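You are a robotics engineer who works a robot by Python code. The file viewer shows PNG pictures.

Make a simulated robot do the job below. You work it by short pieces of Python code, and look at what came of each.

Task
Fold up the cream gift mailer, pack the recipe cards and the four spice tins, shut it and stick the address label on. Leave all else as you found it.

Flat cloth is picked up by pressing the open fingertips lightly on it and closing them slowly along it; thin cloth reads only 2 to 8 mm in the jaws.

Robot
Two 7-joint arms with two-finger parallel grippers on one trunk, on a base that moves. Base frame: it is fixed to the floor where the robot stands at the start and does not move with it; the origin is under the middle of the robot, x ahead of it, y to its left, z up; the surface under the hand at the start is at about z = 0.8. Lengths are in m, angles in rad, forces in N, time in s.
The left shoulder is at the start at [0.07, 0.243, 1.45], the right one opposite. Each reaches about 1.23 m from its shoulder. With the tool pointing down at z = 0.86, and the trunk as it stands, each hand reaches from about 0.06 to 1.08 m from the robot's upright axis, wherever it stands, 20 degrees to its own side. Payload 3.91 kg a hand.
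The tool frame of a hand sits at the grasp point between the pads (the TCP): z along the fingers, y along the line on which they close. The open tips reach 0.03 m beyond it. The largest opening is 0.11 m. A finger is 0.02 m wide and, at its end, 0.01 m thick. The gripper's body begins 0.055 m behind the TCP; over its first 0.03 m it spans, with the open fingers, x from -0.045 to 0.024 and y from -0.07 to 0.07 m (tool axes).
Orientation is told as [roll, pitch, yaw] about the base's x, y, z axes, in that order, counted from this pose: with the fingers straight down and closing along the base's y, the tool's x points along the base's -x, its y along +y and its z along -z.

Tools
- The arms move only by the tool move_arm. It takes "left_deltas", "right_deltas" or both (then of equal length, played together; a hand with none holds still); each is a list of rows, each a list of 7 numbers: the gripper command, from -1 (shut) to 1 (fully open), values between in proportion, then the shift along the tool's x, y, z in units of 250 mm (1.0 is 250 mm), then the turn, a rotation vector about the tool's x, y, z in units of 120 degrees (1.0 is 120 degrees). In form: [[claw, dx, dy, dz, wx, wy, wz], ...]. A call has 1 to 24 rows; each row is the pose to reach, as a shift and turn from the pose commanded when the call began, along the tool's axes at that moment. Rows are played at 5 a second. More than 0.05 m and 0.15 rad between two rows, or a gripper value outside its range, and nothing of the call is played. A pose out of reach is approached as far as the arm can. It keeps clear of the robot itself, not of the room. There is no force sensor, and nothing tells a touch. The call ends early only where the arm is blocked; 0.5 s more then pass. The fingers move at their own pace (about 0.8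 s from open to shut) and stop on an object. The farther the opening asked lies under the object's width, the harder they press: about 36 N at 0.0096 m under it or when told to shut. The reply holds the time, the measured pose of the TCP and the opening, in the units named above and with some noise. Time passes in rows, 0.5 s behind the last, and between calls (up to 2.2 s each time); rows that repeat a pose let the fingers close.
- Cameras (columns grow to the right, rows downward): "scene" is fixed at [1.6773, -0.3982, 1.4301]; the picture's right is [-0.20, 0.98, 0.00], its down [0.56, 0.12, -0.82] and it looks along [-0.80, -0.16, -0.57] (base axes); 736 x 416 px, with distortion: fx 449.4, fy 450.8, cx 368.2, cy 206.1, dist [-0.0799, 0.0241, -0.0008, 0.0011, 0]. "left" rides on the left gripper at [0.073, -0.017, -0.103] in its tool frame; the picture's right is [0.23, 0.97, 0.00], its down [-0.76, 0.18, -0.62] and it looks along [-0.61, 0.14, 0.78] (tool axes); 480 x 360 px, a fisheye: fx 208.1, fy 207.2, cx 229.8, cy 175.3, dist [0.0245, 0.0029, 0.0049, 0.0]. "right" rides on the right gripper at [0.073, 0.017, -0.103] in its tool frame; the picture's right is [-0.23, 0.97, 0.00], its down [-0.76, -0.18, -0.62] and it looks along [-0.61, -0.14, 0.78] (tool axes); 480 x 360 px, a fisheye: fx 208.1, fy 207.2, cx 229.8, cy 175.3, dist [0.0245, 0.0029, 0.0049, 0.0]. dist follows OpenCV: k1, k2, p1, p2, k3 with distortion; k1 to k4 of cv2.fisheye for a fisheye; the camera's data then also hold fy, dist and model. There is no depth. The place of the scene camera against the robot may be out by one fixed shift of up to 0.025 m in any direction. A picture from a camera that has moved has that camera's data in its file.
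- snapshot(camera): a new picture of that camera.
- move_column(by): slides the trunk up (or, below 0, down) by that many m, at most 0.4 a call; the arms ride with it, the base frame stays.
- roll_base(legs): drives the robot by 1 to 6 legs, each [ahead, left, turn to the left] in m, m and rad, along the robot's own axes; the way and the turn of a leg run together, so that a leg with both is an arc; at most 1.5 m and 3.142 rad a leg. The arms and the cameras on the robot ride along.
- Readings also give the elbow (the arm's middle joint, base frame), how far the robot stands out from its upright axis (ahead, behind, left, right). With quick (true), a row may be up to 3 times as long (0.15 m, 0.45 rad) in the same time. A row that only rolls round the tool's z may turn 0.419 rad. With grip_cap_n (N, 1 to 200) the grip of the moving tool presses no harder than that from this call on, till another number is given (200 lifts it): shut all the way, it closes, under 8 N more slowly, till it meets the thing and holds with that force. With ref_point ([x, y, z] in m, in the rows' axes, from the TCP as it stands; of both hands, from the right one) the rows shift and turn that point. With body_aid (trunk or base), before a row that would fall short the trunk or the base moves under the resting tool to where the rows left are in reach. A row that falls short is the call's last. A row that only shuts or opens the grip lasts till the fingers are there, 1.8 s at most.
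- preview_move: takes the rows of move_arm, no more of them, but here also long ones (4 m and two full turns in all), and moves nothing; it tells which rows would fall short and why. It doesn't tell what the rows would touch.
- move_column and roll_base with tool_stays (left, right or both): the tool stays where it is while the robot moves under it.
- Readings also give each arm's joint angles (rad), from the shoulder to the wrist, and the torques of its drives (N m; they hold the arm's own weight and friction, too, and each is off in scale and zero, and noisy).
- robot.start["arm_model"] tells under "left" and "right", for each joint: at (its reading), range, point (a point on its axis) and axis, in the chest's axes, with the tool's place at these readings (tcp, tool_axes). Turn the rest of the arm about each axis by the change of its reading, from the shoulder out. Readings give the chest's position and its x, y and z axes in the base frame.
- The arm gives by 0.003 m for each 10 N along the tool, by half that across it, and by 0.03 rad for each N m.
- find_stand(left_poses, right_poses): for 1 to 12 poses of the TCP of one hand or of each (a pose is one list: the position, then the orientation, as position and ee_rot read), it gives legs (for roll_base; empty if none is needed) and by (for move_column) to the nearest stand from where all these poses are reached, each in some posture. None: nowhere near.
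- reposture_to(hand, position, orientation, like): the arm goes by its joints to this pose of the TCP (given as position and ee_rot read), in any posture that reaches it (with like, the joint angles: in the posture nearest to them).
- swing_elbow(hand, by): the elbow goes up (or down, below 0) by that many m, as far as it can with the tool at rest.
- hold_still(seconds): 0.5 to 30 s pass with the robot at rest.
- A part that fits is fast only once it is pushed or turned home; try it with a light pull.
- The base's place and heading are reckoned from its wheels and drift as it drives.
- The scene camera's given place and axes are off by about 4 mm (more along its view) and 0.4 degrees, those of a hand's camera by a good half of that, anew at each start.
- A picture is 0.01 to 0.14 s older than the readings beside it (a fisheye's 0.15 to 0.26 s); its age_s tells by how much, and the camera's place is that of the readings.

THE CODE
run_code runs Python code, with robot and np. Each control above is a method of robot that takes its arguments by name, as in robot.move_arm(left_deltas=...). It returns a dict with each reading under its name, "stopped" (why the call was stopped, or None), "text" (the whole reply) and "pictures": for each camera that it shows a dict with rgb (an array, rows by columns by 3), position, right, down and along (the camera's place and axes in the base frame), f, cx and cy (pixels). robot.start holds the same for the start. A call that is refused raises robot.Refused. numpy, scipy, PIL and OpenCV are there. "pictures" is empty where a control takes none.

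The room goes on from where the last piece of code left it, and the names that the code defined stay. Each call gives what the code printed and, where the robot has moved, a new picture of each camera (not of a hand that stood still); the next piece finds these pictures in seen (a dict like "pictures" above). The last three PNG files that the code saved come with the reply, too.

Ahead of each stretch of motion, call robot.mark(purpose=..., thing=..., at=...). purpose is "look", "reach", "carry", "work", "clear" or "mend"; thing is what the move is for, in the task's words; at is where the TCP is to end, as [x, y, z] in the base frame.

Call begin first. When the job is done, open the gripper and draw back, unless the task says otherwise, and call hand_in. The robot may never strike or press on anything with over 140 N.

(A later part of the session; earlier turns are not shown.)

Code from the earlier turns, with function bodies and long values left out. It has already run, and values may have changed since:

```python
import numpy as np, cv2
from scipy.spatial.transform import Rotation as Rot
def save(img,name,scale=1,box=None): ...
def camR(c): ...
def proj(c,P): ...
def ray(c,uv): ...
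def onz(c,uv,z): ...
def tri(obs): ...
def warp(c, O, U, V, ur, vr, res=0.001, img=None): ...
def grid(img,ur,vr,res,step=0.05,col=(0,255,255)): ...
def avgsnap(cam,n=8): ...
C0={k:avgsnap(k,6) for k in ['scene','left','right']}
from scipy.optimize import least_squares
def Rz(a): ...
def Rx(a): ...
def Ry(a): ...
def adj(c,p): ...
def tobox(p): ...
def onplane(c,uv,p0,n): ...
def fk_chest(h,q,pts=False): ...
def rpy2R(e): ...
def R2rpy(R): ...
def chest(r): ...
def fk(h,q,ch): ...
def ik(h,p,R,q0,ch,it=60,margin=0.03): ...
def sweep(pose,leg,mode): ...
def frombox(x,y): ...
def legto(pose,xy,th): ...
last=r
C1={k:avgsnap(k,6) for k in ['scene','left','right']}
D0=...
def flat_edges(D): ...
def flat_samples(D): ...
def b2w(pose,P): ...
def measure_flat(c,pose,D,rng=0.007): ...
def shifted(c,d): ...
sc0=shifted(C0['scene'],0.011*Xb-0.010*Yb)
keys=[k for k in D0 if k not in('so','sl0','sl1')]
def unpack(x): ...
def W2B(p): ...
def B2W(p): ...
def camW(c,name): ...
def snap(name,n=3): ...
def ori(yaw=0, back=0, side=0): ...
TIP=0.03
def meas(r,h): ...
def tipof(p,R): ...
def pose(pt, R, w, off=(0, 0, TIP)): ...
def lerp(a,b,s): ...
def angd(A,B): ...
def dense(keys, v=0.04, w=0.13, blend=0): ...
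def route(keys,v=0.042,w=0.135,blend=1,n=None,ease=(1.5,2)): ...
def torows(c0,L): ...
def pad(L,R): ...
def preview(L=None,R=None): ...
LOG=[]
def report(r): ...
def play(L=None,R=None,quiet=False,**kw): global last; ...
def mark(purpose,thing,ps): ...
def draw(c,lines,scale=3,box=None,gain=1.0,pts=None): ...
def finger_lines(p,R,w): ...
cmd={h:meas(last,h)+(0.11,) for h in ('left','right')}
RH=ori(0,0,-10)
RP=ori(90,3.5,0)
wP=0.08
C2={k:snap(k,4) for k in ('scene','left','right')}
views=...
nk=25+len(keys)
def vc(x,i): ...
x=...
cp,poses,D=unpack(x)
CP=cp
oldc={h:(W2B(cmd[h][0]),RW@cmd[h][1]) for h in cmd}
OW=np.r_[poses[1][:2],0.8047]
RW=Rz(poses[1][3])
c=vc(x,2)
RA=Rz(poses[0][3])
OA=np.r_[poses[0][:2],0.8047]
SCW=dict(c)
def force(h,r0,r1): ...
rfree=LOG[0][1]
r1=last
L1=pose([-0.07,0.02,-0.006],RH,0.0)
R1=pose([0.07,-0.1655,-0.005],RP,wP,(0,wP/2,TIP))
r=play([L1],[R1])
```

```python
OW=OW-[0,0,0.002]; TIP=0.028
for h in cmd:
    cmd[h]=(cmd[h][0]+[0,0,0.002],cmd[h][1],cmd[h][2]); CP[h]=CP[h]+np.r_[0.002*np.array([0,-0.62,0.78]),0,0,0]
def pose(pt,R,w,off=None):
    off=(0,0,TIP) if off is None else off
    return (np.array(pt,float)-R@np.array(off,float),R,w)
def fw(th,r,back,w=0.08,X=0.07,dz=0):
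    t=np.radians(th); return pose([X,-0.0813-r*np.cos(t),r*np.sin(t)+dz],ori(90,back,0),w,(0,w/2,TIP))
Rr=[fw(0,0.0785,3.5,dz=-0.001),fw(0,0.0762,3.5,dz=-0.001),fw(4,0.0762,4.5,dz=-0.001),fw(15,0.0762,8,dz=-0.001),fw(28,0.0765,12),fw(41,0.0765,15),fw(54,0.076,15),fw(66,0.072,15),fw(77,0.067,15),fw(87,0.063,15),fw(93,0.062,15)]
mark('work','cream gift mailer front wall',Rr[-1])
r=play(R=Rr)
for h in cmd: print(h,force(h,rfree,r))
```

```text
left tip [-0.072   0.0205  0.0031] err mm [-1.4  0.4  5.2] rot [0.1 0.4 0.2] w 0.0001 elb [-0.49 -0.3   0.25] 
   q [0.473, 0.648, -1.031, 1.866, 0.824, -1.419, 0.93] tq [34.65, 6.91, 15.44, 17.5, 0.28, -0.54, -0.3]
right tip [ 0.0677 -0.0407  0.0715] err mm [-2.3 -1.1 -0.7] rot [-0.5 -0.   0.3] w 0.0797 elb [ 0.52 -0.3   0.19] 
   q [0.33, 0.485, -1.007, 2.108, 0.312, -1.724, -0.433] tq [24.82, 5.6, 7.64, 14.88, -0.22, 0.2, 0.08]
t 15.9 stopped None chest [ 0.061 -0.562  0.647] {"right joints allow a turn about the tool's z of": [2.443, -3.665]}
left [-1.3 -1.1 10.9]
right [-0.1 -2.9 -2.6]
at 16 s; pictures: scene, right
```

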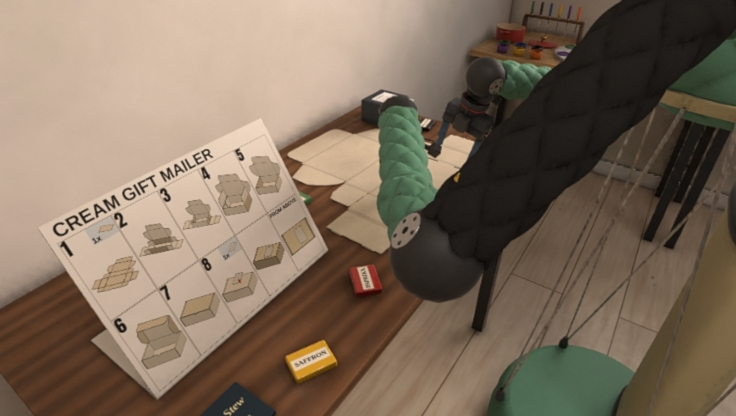

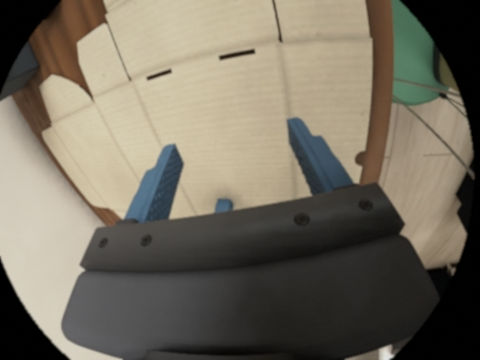

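```python
def fitflat(cs,pose0,sel=None,rngs=(0.008,0.004)):
    p=np.array(pose0,float); P=flat_samples(D)[0]
    for rng in rngs:
        Ms=[[m for m in measure_flat(c,p,D,rng) if sel is None or sel(P[m[0]])] for c in cs]
        def f(p): return np.concatenate([((proj(c,b2w(p,P[[m[0] for m in M]]))-np.array([m[1] for m in M]))*np.array([m[2] for m in M])).sum(1) for c,M in zip(cs,Ms) if M])
        p=least_squares(f,p,loss='soft_l1',f_scale=0.4,x_scale=0.001).x
    return p,[len(M) for M in Ms],np.median(np.abs(f(p))).round(2)
C3={k:snap(k,3) for k in ('scene','left','right')}
for k in C3: print(k,fitflat([C3[k]],[0,0,0.002,0],lambda p:p[1]>-0.09))
for k in ('left','right'): print('before',k,fitflat([camW(C2[k]['raw'],k)],[0,0,0.002,0],lambda p:p[1]>-0.09))
print('scene before',fitflat([camW(C2['scene'],'scene')],[0,0,0.002,0],lambda p:p[1]>-0.09))
ur=(-0.05,0.25); vr=(0.0,0.22); res=0.00025
save(grid(warp(C3['right'],[0,0,0.002],[1,0,0],[0,-1,0],ur,vr,res),ur,vr,res,0.02),'a.png')
save(C3['left']['rgb'][90:220,180:290]*1.3,'b.png',8)
```

```text
scene (array([-0.    ,  0.0012,  0.0019,  0.0062]), [97], np.float64(0.1))
left (array([0.0004, 0.0009, 0.0026, 0.0064]), [63], np.float64(0.15))
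right (array([-0.001 ,  0.0016,  0.0019,  0.008 ]), [87], np.float64(0.16))
before left (array([-0.0003,  0.0006,  0.0026, -0.0012]), [86], np.float64(0.16))
before right (array([0.    , 0.    , 0.0024, 0.0005]), [72], np.float64(0.15))
scene before (array([-0.0003, -0.0002,  0.002 , -0.0002]), [98], np.float64(0.09))
at 16 s; pictures: a.png, b.png
```

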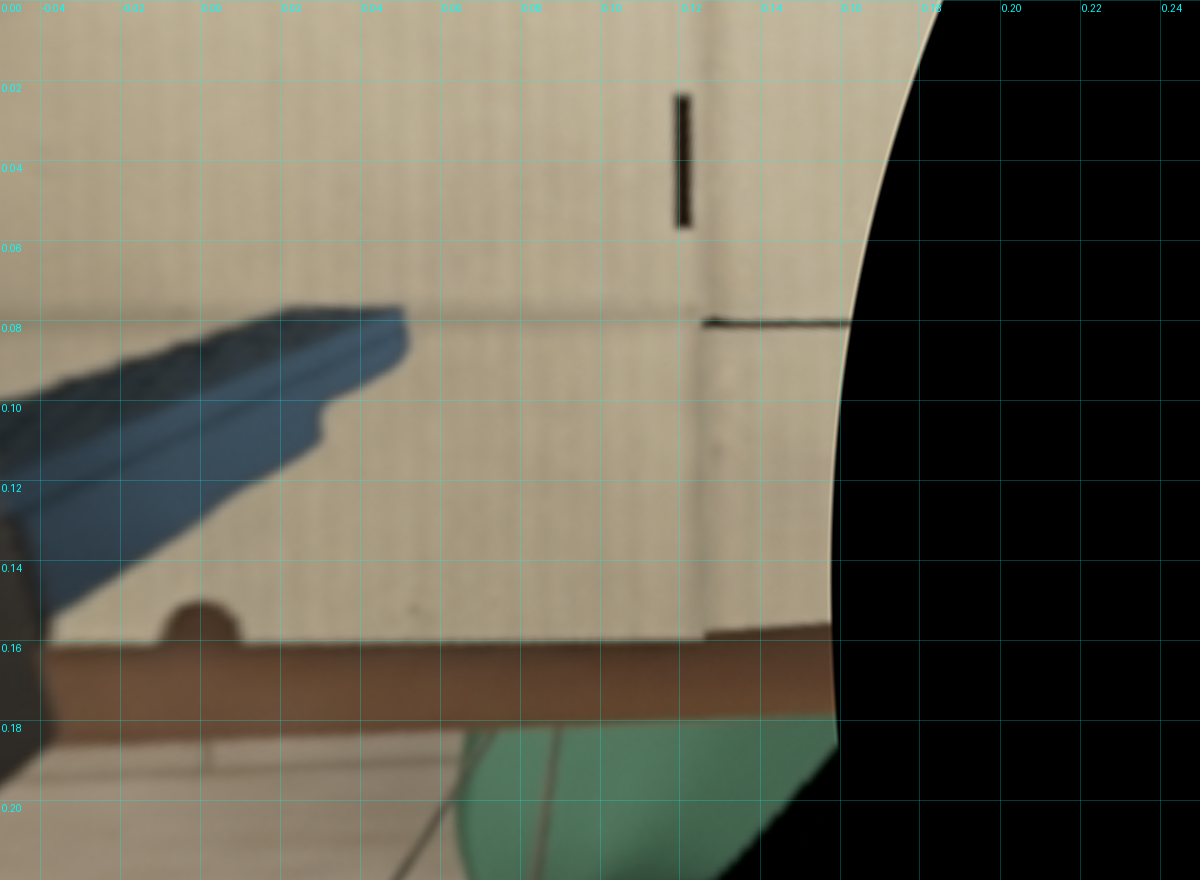

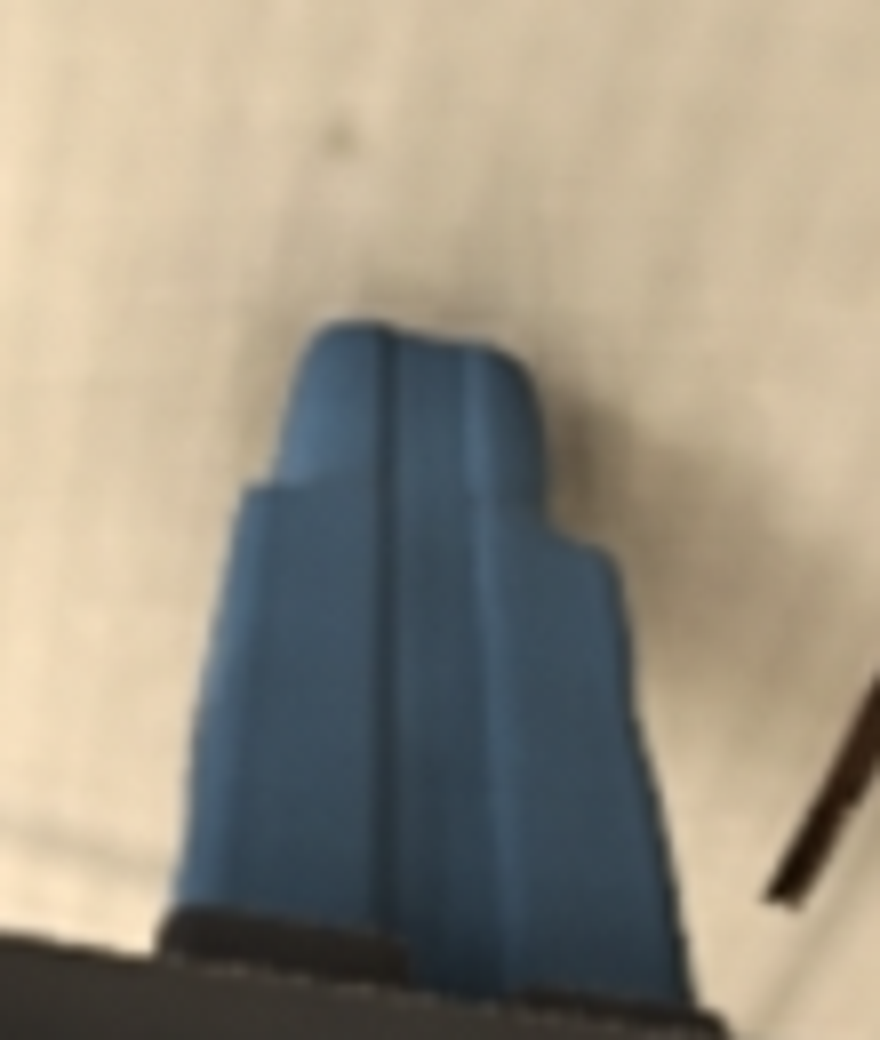

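```python
BP=np.array([-0.0003,0.0012,0.002,0.0066])
def inB(ps):
    Q=Rz(BP[3]); return (Q@ps[0]+[BP[0],BP[1],0],Q@ps[1],ps[2])
k1=inB(fw(0,0.087,2.5,X=0.05,dz=0.025)); k2=inB(fw(0,0.086,2.5,X=0.05,dz=0.003)); k3=inB(fw(0,0.0855,2.5,X=0.05,dz=-0.002))
Rr=route([cmd['right'],k1,k2],v=0.035)+[k3]
L1=pose([-0.07,0.02,-0.005],RH,0.0)
mark('mend','cream gift mailer front wall',k3)
r=play([L1],Rr); ra=r
for h in cmd: print(h,force(h,rfree,r))
r=play(R=[inB(fw(0,0.080,2.5,X=0.05,dz=-0.002)),inB(fw(0,0.075,2.5,X=0.05,dz=-0.002))])
for h in cmd: print(h,force(h,rfree,r),force(h,ra,r))
C3={k:snap(k,3) for k in ('scene','left','right')}
for k in C3: print(k,fitflat([C3[k]],BP,lambda p:p[1]>-0.09))
save(C3['right']['rgb'][80:220,240:380]*1.3,'b.png',7)
```

```text
left tip [-0.0726  0.0224  0.002 ] err mm [-2.3  2.4  7. ] rot [-0.   0.5  0.2] w 0.0001 elb [-0.49 -0.3   0.25] 
   q [0.475, 0.644, -1.033, 1.859, 0.824, -1.422, 0.929] tq [32.78, 4.57, 13.58, 14.39, 0.09, 0.11, -0.33]
right tip [ 0.05   -0.1247  0.0022] err mm [-0.6  0.8  2.5] rot [-0.4 -0.2 -0.2] w 0.0802 elb [ 0.5  -0.34  0.16] 
   q [0.234, 0.452, -1.038, 2.044, 0.396, -1.735, -0.408] tq [20.98, 4.75, 5.99, 13.15, -0.43, 0.52, -0.02]
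t 17.4 stopped None chest [ 0.062 -0.564  0.649] {"left joints allow a turn about the tool's z of": [4.538, -2.967], "right joints allow a turn about the tool's z of": [2.269, -3.665]}
left [-4.9 -4.7 19.4]
right [ 1.9 -2.7  3.4]
left tip [-0.0724  0.0227  0.002 ] err mm [-2.1  2.7  7. ] rot [-0.   0.5  0.2] w 0.0001 elb [-0.49 -0.3   0.25] 
   q [0.475, 0.644, -1.033, 1.859, 0.824, -1.422, 0.929] tq [31.58, 4.89, 13.17, 14.64, 0.19, -0.03, -0.28]
right tip [ 0.0496 -0.1164  0.0018] err mm [-1.  -1.3  2.1] rot [-0.6 -0.2  0.1] w 0.0807 elb [ 0.5  -0.34  0.16] 
   q [0.244, 0.449, -1.033, 2.032, 0.408, -1.735, -0.419] tq [25.06, 4.94, 8.98, 14.33, -0.85, 0.79, -0.02]
t 18.2 stopped None chest [ 0.062 -0.564  0.648] {"right joints allow a turn about the tool's z of": [2.269, -3.665]}
left [-4.7 -3.5 19.6] [0.2 1.2 0.2]
right [ 1.4 -6.  -0.7] [-0.6 -3.3 -4.1]
scene (array([0.0005, 0.0022, 0.0017, 0.0077]), [96], np.float64(0.09))
left (array([-0.0008,  0.0025,  0.002 ,  0.0062]), [64], np.float64(0.19))
right (array([-0.0015,  0.0029, -0.0004,  0.0074]), [50], np.float64(0.2))
at 18 s; pictures: scene, right, b.png
```

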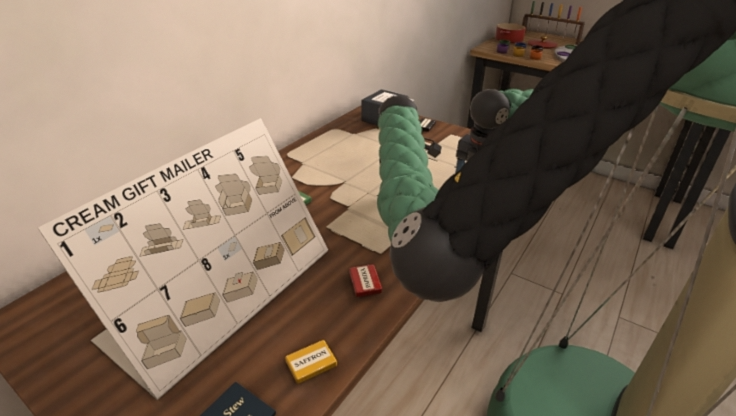

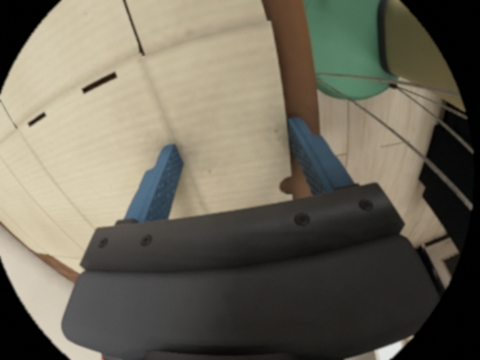

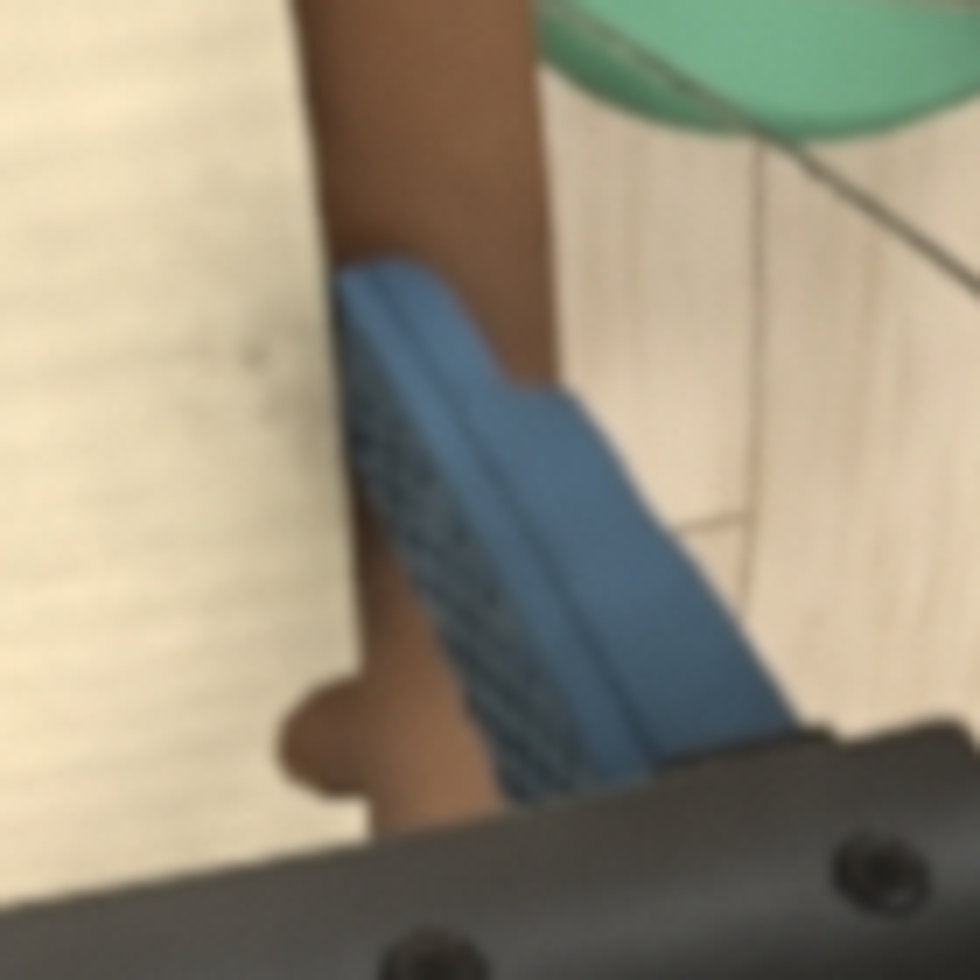

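```python
Rr=[inB(fw(*a,X=0.05,dz=z)) for a,z in (((0,0.0725,2.5),-0.002),((3,0.072,2.5),-0.002),((12,0.072,3),-0.002),((24,0.072,5),-0.001),((36,0.072,8),0))]
mark('work','cream gift mailer front wall',Rr[-1])
r=play(R=Rr)
for h in cmd: print(h,force(h,rfree,r),force(h,ra,r))
```

```text
left tip [-0.071   0.0235  0.002 ] err mm [-0.9  3.3  7. ] rot [0.3 0.4 0.4] w 0.0001 elb [-0.49 -0.3   0.25] 
   q [0.475, 0.646, -1.031, 1.861, 0.82, -1.419, 0.93] tq [28.21, 6.24, 11.33, 16.2, 0.81, -0.61, -0.35]
right tip [ 0.0485 -0.0978  0.0499] err mm [-2.   0.6  2. ] rot [-0.1 -0.2 -0. ] w 0.08 elb [ 0.5  -0.32  0.18] 
   q [0.281, 0.456, -1.038, 2.112, 0.349, -1.775, -0.396] tq [21.88, 4.67, 6.57, 14.88, -0.07, 0.35, 0.05]
t 19.6 stopped None chest [ 0.061 -0.561  0.648] {"right joints allow a turn about the tool's z of": [2.269, -3.665]}
left [-3.6  1.7 18.4] [ 1.4  6.5 -1. ]
right [ 1.2 -1.4 -0.7] [-0.8  1.5 -3.8]
at 20 s; pictures: scene, right
```

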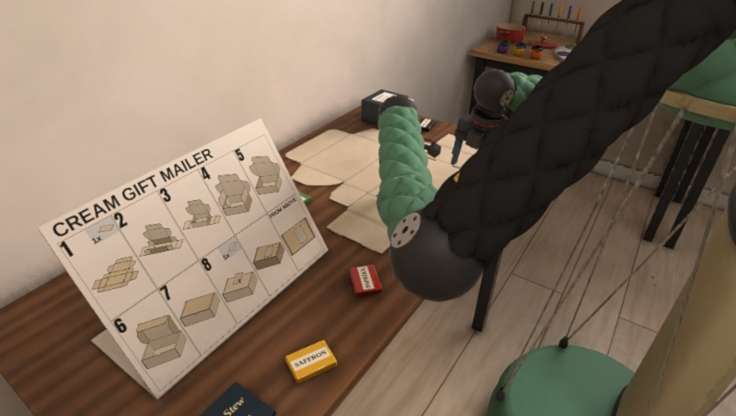

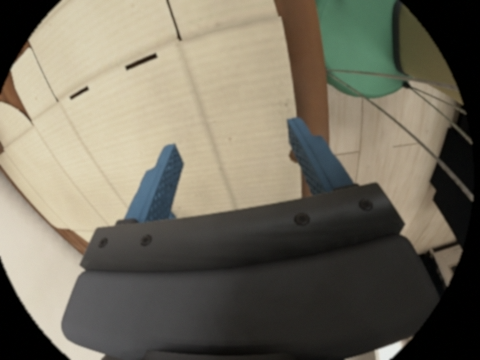

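```python
lib5=r'''
def panels():
    d=D; P={}
    P['floor']=(None,None,None,[(-d['fx'],-d['fy']),(d['fx'],-d['fy']),(d['fx'],d['fy']),(-d['fx'],d['fy'])])
    P['F']=('floor',(0,-d['fy']),(-1,0),[(-d['wx'],-d['fy']),(-d['wx'],-d['fw']),(-0.01,-d['fw']),(-0.007,-d['fw']+0.007),(0,-d['fw']+0.01),(0.007,-d['fw']+0.007),(0.01,-d['fw']),(d['wx'],-d['fw']),(d['wx'],-d['fy'])])
    P['B']=('floor',(0,d['fy']),(1,0),[(-d['wx'],d['fy']),(-d['wx'],d['bw']),(d['wx'],d['bw']),(d['wx'],d['fy'])])
    P['lid']=('B',(0,d['bw']),(1,0),[(-d['lx'],d['bw']),(-d['lx'],d['ly']),(d['lx'],d['ly']),(d['lx'],d['bw'])])
    tx,ty=d['tx'],d['ty']
    P['T']=('lid',(0,d['ly']),(1,0),[(-tx,d['ly']),(-tx,ty-0.022),(-tx+0.0064,ty-0.0064),(-tx+0.022,ty),(tx-0.022,ty),(tx-0.0064,ty-0.0064),(tx,ty-0.022),(tx,d['ly'])])
    for s,n in ((-1,'l'),(1,'r')):
        for t,w in ((-1,'F'),(1,'B')):
            P['e'+w+n]=(w,(s*d['wx'],0),(0,-s),[(s*d['wx'],t*0.0845),(s*d['ex'],t*0.0845),(s*d['ex'],t*0.144),(s*0.178,t*0.1565),(s*d['wx'],t*0.160)])
        P['S'+n]=('floor',(s*d['fx'],0),(0,-s),[(s*d['fx'],-0.0832),(s*d['so'],-0.0832),(s*d['so'],0.0832),(s*d['fx'],0.0832)])
        P['t'+n]=('S'+n,(s*d['so'],0),(0,-s),[(s*d['so'],-0.079),(s*d['st'],-0.079),(s*d['st'],0.079),(s*d['so'],0.079)])
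        si=d['si']; tb=si+0.002
        P['I'+n]=('t'+n,(s*d['st'],0),(0,-s),[(s*x,y) for x,y in [(d['st'],-0.079),(si,-0.076),(si,-0.058),(tb,-0.057),(tb,-0.028),(si,-0.027),(si,0.027),(tb,0.028),(tb,0.057),(si,0.058),(si,0.076),(d['st'],0.079)]])
        P['D'+n]=('lid',(s*d['lx'],0),(0,-s),[(s*x,y) for x,y in [(d['lx'],0.1645),(0.128,0.166),(0.143,0.174),(0.16,0.189),(0.176,0.210),(d['dx'],0.234),(d['dx'],0.290),(d['lx'],0.314)]])
    return P
def xforms(A,bp=None):
    bp=BP if bp is None else bp
    R=Rz(bp[3])@Rx(np.radians(A.get('rx',0)))@Ry(np.radians(A.get('ry',0)))
    T={'floor':(R,np.array(bp[:3],float))}
    for k,(par,p,ax,poly) in PN.items():
        if par is None: continue
        R,t=T[par]; p=np.r_[p,0]; Q=Rot.from_rotvec(np.r_[ax,0]*np.radians(A.get(k,0))).as_matrix()
        T[k]=(R@Q,t+R@(p-Q@p))
    return T
def ppt(T,k,xy,z=0):
    xy=np.atleast_2d(xy); return (np.c_[xy,np.full(len(xy),z)]@T[k][0].T+T[k][1]).squeeze()
def boxlines(A,bp=None,only=None,col=None):
    T=xforms(A,bp); out=[]
    for k,v in PN.items():
        if only and k not in only: continue
        out.append((ppt(T,k,v[3]+[v[3][0]]),col or {'e':(255,0,255,200),'S':(0,255,0,200),'I':(0,120,255,220),'D':(255,128,0,220)}.get(k[0],(255,0,0,200))))
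    if not only:
        for s in (-1,1):
            for t in (-1,1): out.append((ppt(T,'floor',[(s*D['slx'],t*0.026),(s*D['slx'],t*0.059)]),(0,255,255,220)))
    return out
'''
open('lib5.py','w').write(lib5); exec(lib5); PN=panels()
C3={k:snap(k,3) for k in ('scene','left','right')}
for k in C3: print(k,fitflat([C3[k]],BP,lambda p:p[1]>-0.09))
BP=fitflat(list(C3.values()),BP,lambda p:p[1]>-0.09)[0]; print(BP)
save(draw(C3['right'],boxlines({})+boxlines({'F':36},only=['F','eFr'],col=(0,0,255,200)),4,(100,0,400,230)),'a.png')
```

```text
scene (array([0.0007, 0.006 , 0.0017, 0.0218]), [100], np.float64(0.09))
left (array([0.0007, 0.0056, 0.0022, 0.0219]), [63], np.float64(0.17))
right (array([ 0.0302,  0.5809, -0.2822,  0.2095]), [7], np.float64(0.05))
[0.0001 0.0056 0.0022 0.0222]
at 20 s; pictures: a.png
```

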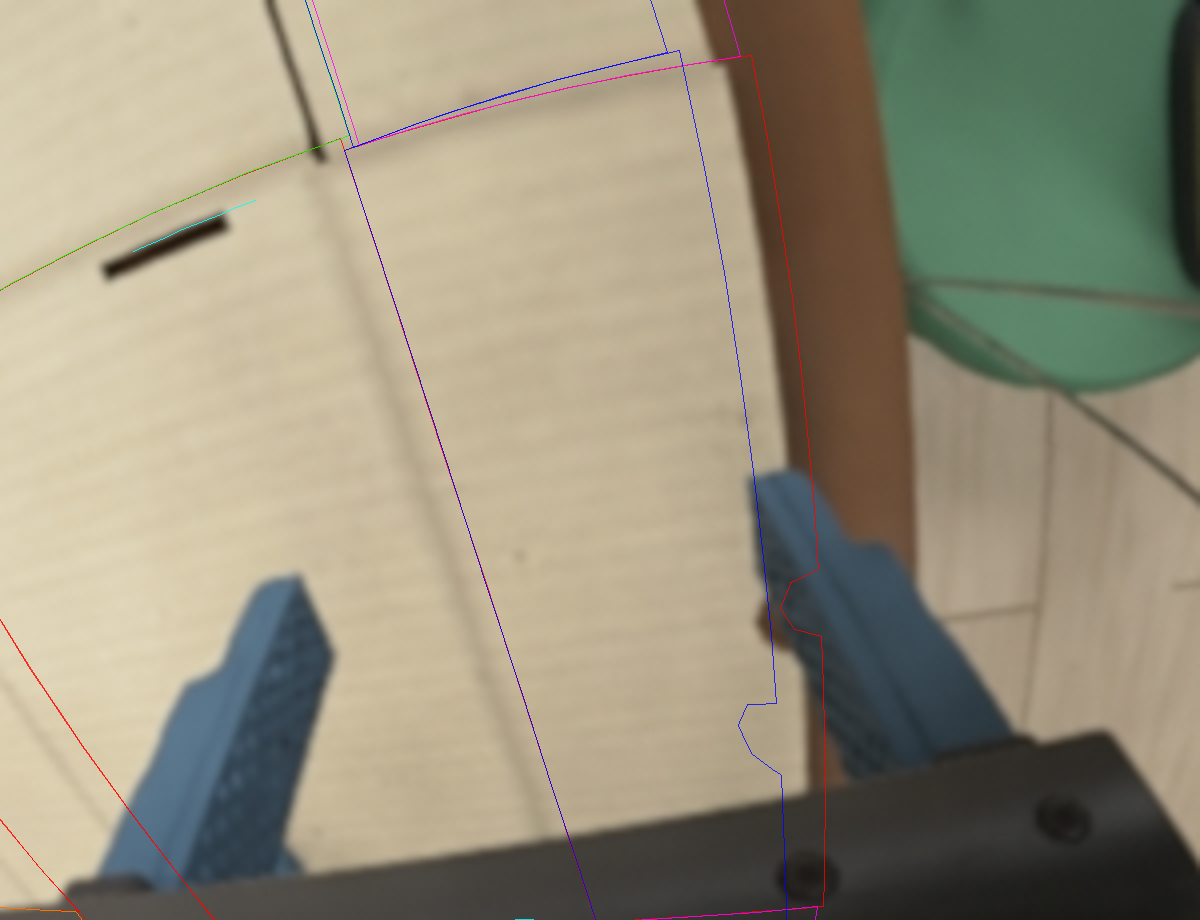

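```python
La=pose([-0.07,0.022,-0.002],RH,0.0); Lb=pose([-0.07,0.022-0.058,-0.002],RH,0.0)
Lr=route([La,Lb],v=0.014)
def padpose(pt,R,w,s=1,d=0.0): return pose(pt,R,w,(0,s*(w/2+0.002),TIP-d))
Rb=padpose([0.07,-0.232,0.012],ori(90,40,0),0.08)
Rm=lerp(cmd['right'],Rb,0.6); Rm=(Rm[0]+[0,0,0.008],Rm[1],Rm[2])
Rr=route([cmd['right'],Rm,Rb],n=len(Lr)+1)
mark('mend','cream gift mailer',Lb)
r=play([La]+Lr,Rr)
C3={k:snap(k,3) for k in ('scene','left','right')}
g=BP+[0,-0.055,0,0]
for k in C3: print(k,fitflat([C3[k]],g,None,(0.014,0.008,0.004)))
```

```text
left tip [-0.0701 -0.0327  0.0024] err mm [-0.   3.2  4.4] rot [0.1 0.1 0.2] w 0.0001 elb [-0.51 -0.34  0.25] 
   q [0.408, 0.688, -1.04, 1.962, 0.78, -1.415, 0.984] tq [29.58, 7.0, 13.9, 17.98, 0.69, -0.7, -0.15]
right tip [ 0.0688 -0.1973  0.0404] err mm [-1.2  2.6  1.5] rot [-0.2  0.1  0.1] w 0.08 elb [ 0.56 -0.42  0.18] 
   q [0.112, 0.581, -1.33, 2.251, -0.449, -1.587, -0.185] tq [9.86, 8.13, 2.8, 17.05, -0.53, 0.23, -0.07]
t 21.5 stopped None chest [ 0.062 -0.563  0.648] {"left joints allow a turn about the tool's z of": [4.712, -2.967], "right joints allow a turn about the tool's z of": [2.793, -4.014]}
scene (array([ 0.0045, -0.032 ,  0.002 ,  0.0768]), [109], np.float64(0.07))
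left (array([ 0.0035, -0.0318,  0.0009,  0.0739]), [68], np.float64(0.21))
right (array([ 0.0045, -0.0336,  0.0011,  0.0753]), [86], np.float64(0.19))
at 21 s; pictures: scene, right, left
```

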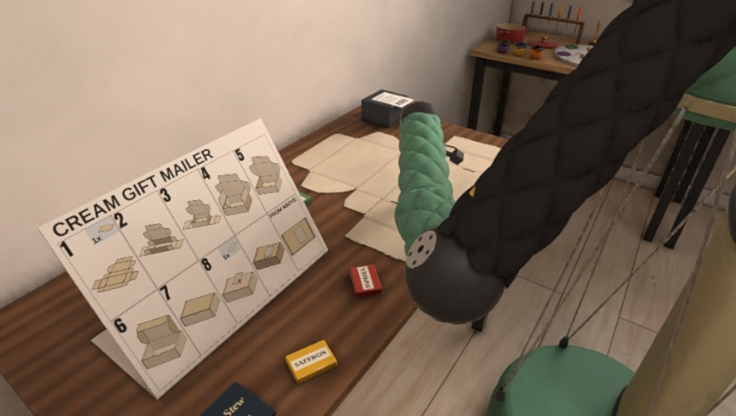

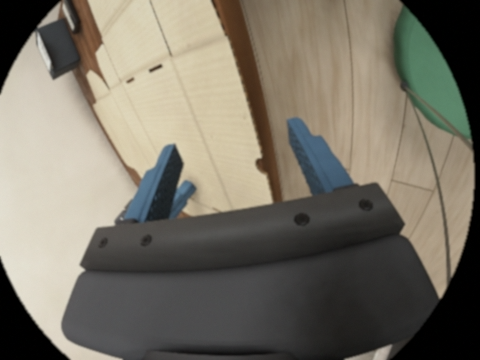

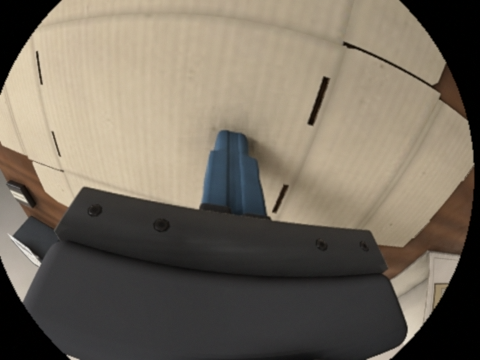

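```python
BP=fitflat(list(C3.values()),[0.004,-0.032,0.002,0.076])[0]; print(BP)
RV=ori(0,0,0)
La=pose([-0.069,-0.040,-0.0025],RV,0.0); Lb=pose([-0.069,-0.060,-0.0025],RV,0.0)
Lr=route([cmd['left'],La,Lb],v=0.010)
Rb=padpose([0.07,-0.222,-0.018],ori(94,35,0),0.08)
mark('mend','cream gift mailer',Lb)
r=play(Lr,route([cmd['right'],Rb],n=len(Lr)))
C3={k:snap(k,3) for k in ('scene','left','right')}
g=BP+[0,-0.022,0,0]
for k in C3: print(k,fitflat([C3[k]],g,None,(0.014,0.008,0.004)))
for h in cmd: print(h,force(h,rfree,r))
```

```text
[ 0.004  -0.0321  0.001   0.0728]
left tip [-0.0683 -0.0584  0.0025] err mm [0.6 1.5 5. ] rot [ 0.1 -0.1  0.1] w 0.0001 elb [-0.5  -0.32  0.25] 
   q [0.428, 0.654, -1.108, 1.995, 0.661, -1.58, 1.07] tq [24.58, 6.23, 10.53, 17.92, 1.26, -0.71, -0.18]
right tip [ 0.0662 -0.1899  0.0063] err mm [-0.7 -2.   0.3] rot [-0.3  0.1  0.2] w 0.08 elb [ 0.56 -0.4   0.18] 
   q [0.136, 0.571, -1.316, 2.189, -0.332, -1.553, -0.246] tq [11.56, 8.16, 3.73, 16.64, -0.43, 0.41, -0.01]
t 22.9 stopped None chest [ 0.062 -0.562  0.648] {"left joints allow a turn about the tool's z of": [4.887, -2.793], "right joints allow a turn about the tool's z of": [2.618, -4.014]}
scene (array([ 0.0063, -0.0453,  0.0015,  0.0905]), [106], np.float64(0.07))
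left (array([ 0.0046, -0.0468,  0.002 ,  0.0881]), [70], np.float64(0.24))
right (array([ 0.005 , -0.0425, -0.0038,  0.0993]), [78], np.float64(0.23))
left [-3.   6.9 18. ]
right [-2.5  7.6 -2.9]
at 23 s; pictures: scene, right, left
```

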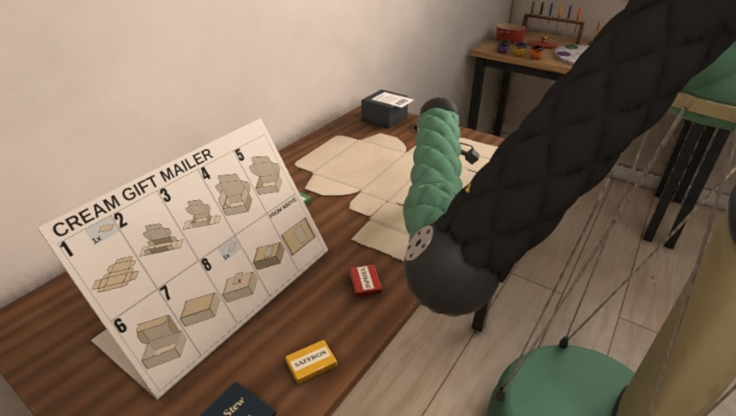

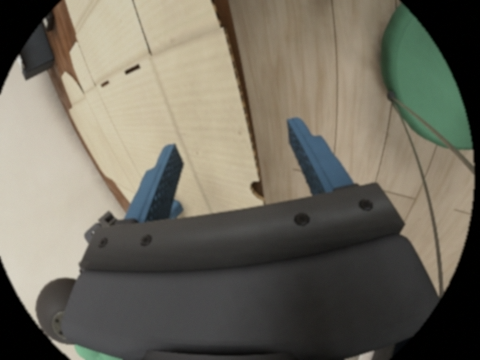

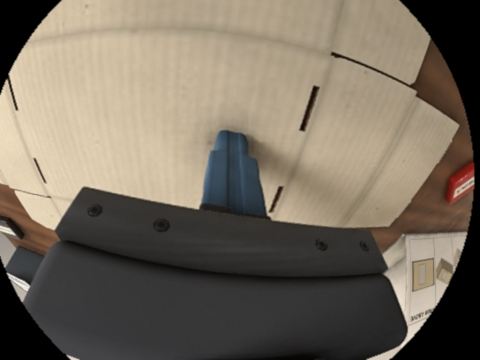

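```python
BP=np.array([0.0055,-0.046,0.002,0.0895])
def fw2(th,beta=32,w=0.08,X=0.055,gap=0):
    t=np.radians(th); R=ori(90,beta,0); h=np.array([X,-0.0813,0.001]); e=np.array([0,-np.cos(t),np.sin(t)]); n=np.array([0,-np.sin(t),-np.cos(t)])
    if th<=90-beta: return inB(padpose(h+0.0808*e+(0.001+gap)*n,R,w,d=0.02))
    return inB(padpose(h+0.0608*e+(0.001+gap)*n,R,w))
Rr=[lerp(cmd['right'],fw2(0,gap=0.002),0.6)]+[fw2(t) for t in (1,9,22,36,50,63,76,86,92)]
mark('work','cream gift mailer front wall',Rr[-1])
r=play(R=Rr)
C3={k:snap(k,3) for k in ('scene','left','right')}
for h in cmd: print(h,force(h,rfree,r))
save(draw(C3['right'],boxlines({'F':92}),3),'a.png')
save(draw(C3['left'],boxlines({'F':92}),3),'b.png')
```

```text
left tip [-0.0678 -0.0589  0.0026] err mm [1.2 1.1 5.1] rot [0.1 0.  0.2] w 0.0001 elb [-0.5  -0.32  0.25] 
   q [0.433, 0.658, -1.119, 1.997, 0.663, -1.574, 1.079] tq [24.57, 7.25, 10.2, 17.45, 1.35, -1.1, -0.29]
right tip [ 0.0636 -0.0868  0.085 ] err mm [-0.6 -1.1  1.1] rot [-0.6  0.1  0.3] w 0.0802 elb [ 0.55 -0.33  0.2 ] 
   q [0.291, 0.564, -1.178, 2.239, -0.033, -1.599, -0.372] tq [21.99, 8.19, 8.44, 13.21, -1.17, 0.54, -0.08]
t 25.3 stopped None chest [ 0.062 -0.562  0.648] {"right joints allow a turn about the tool's z of": [2.443, -3.84]}
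left [-1.5  7.7 18. ]
right [-0.8 -5.8  1.5]
at 25 s; pictures: scene, right, a.png, b.png
```

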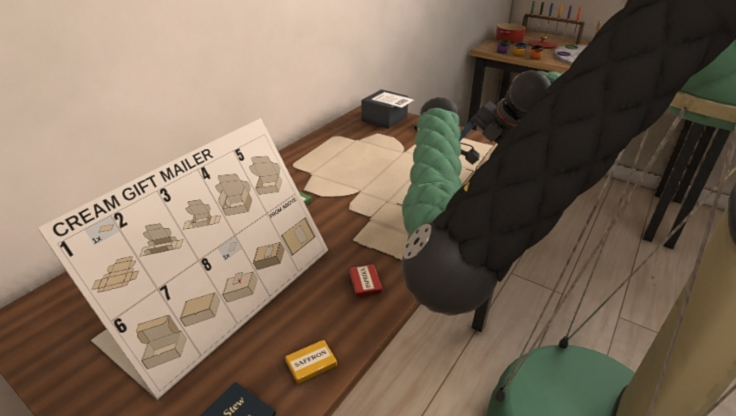

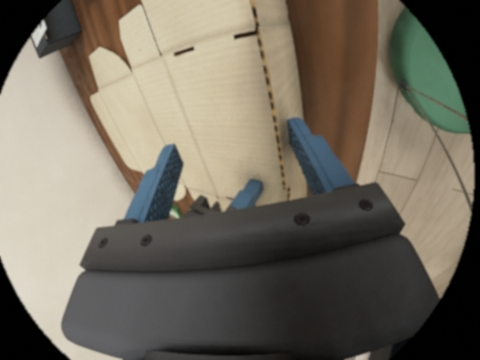

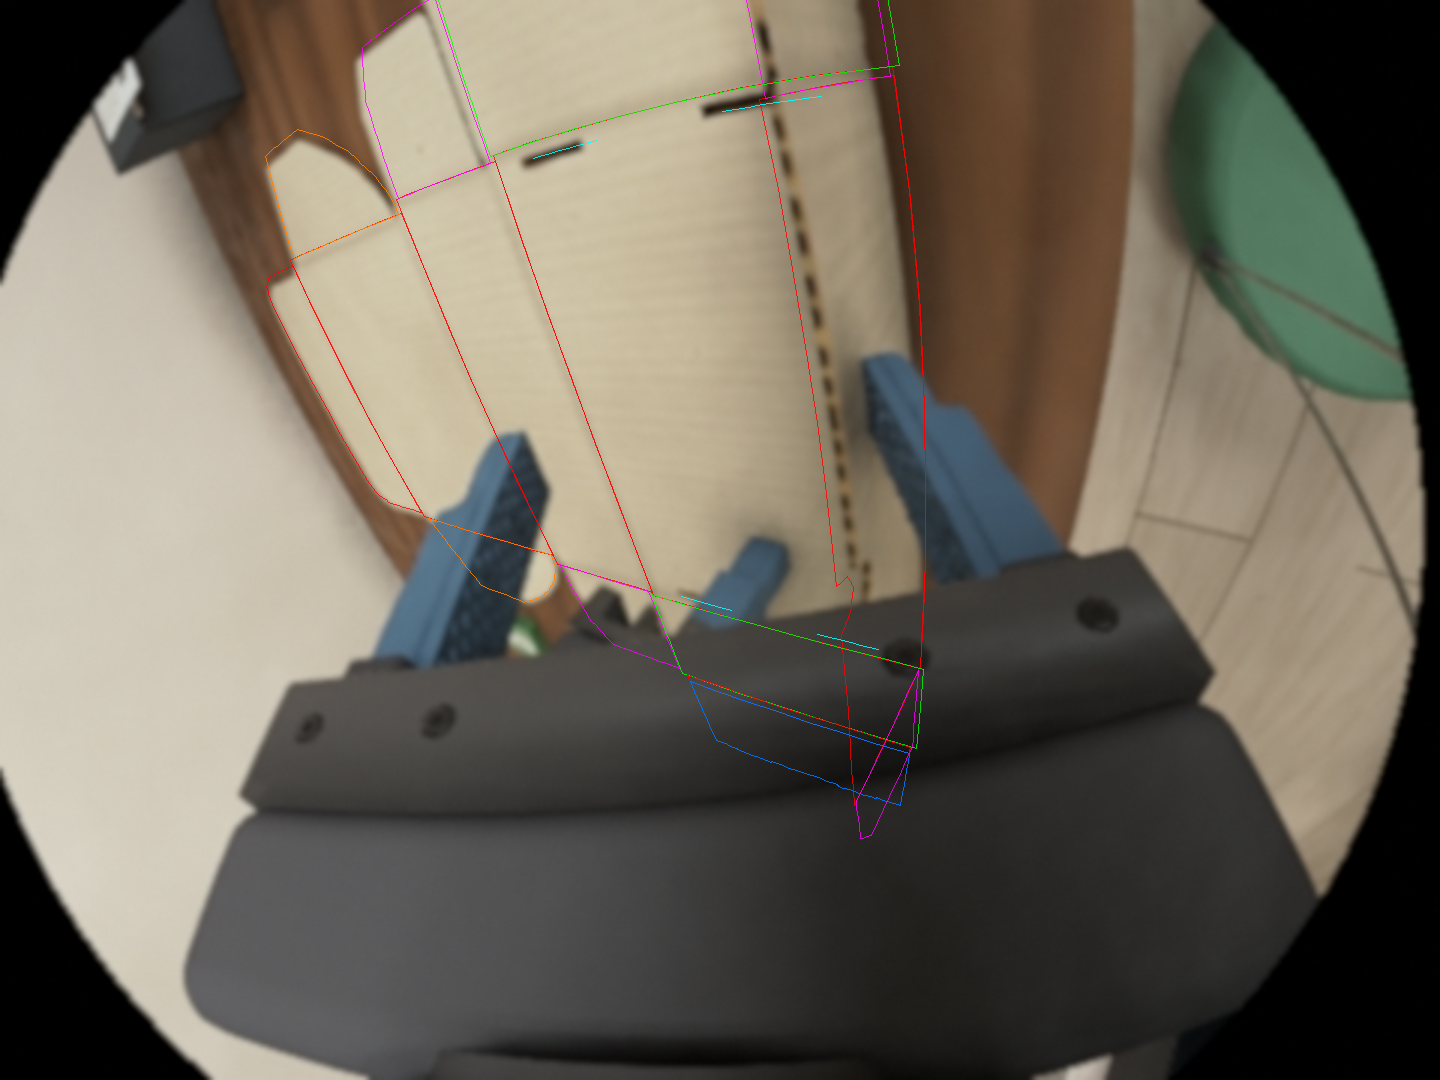

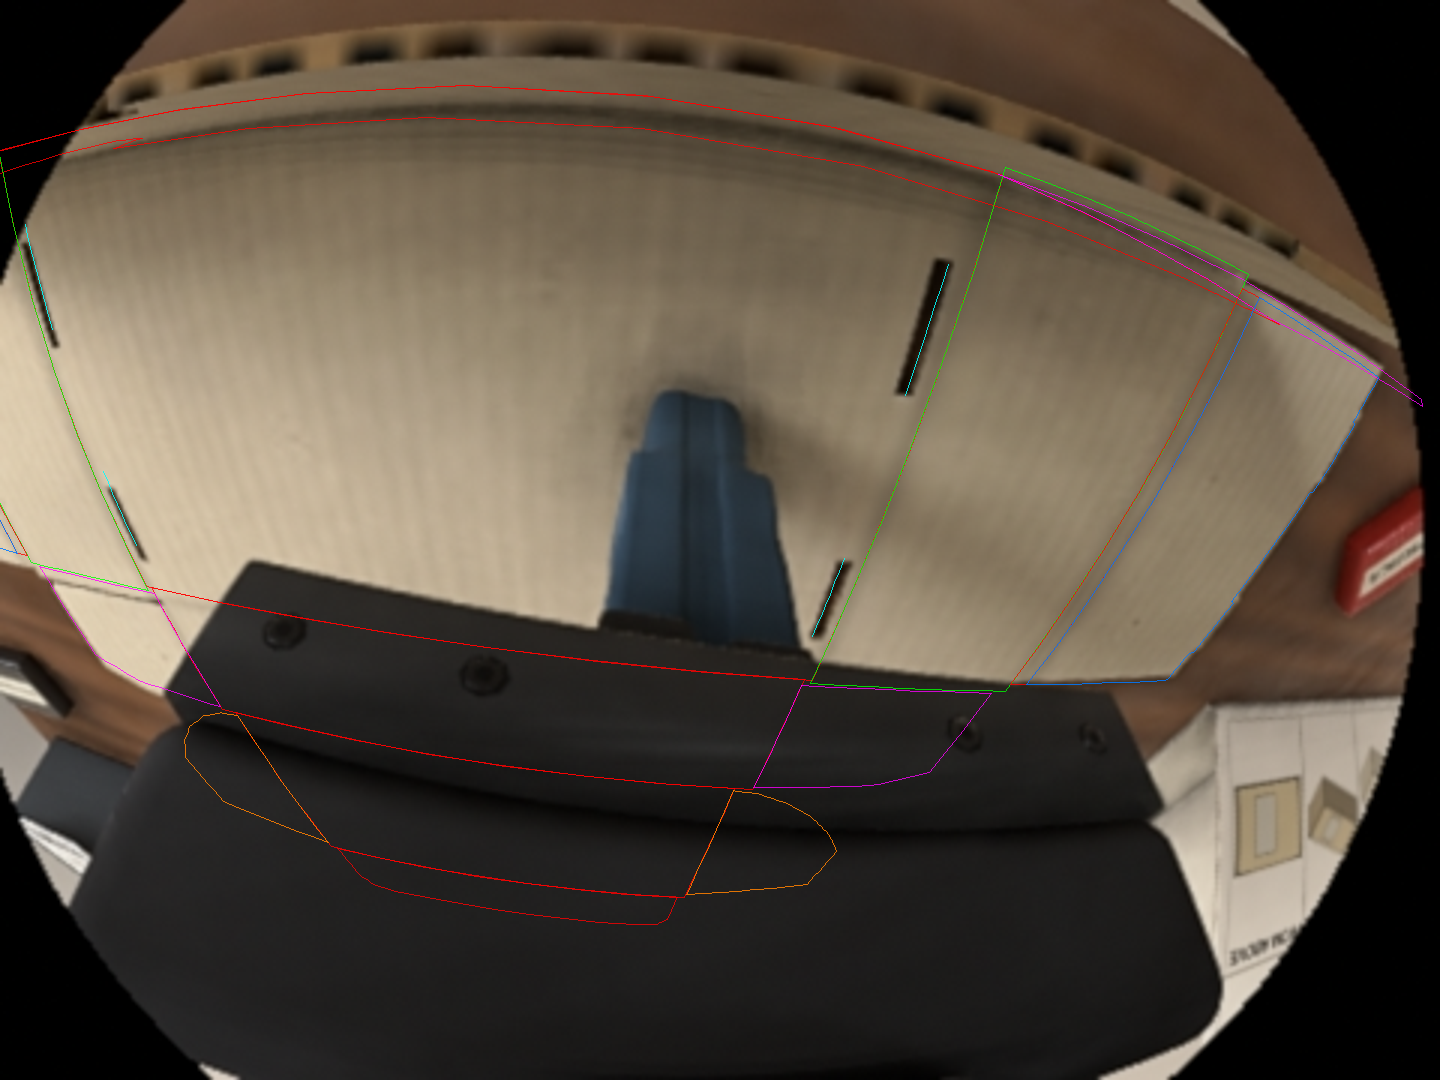

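```python
selfloor=lambda p:p[1]>-0.07
BP=fitflat([C3['scene'],C3['left']],BP,selfloor)[0]; print(BP); BP[2]=0.002
Rr=[fw2(t) for t in (102,112,112,98,80,66)]
mark('work','cream gift mailer front wall',Rr[1])
r=play(R=Rr)
C3={k:snap(k,3) for k in ('scene','left','right')}
BP=fitflat([C3['scene'],C3['left']],BP,selfloor)[0]; print(BP); BP[2]=0.002
L=boxlines({'F':90})
for a_,col in ((80,(0,0,255,200)),(70,(0,255,0,200))): L+=boxlines({'F':a_},only=['F'],col=col)
save(draw(C3['right'],L,3),'a.png')
save(draw(C3['left'],L,3),'b.png')
```

```text
[ 0.0057 -0.0433  0.0023  0.1137]
left tip [-0.0679 -0.0594  0.0026] err mm [1.1 0.6 5.1] rot [0.1 0.  0.2] w 0.0001 elb [-0.5  -0.32  0.25] 
   q [0.433, 0.658, -1.119, 1.997, 0.663, -1.576, 1.079] tq [26.03, 6.27, 11.12, 16.79, 1.25, -0.96, -0.28]
right tip [ 0.0682 -0.1077  0.079 ] err mm [-0.3  0.3  0.7] rot [-0.2 -0.1 -0.1] w 0.0802 elb [ 0.56 -0.34  0.19] 
   q [0.264, 0.579, -1.199, 2.258, -0.072, -1.588, -0.37] tq [19.4, 7.98, 6.28, 15.85, -0.46, 0.43, -0.04]
t 27.0 stopped None chest [ 0.062 -0.562  0.648] {"right joints allow a turn about the tool's z of": [2.443, -3.84]}
[ 0.0056 -0.0437  0.0023  0.1139]
at 27 s; pictures: scene, right, a.png, b.png
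```

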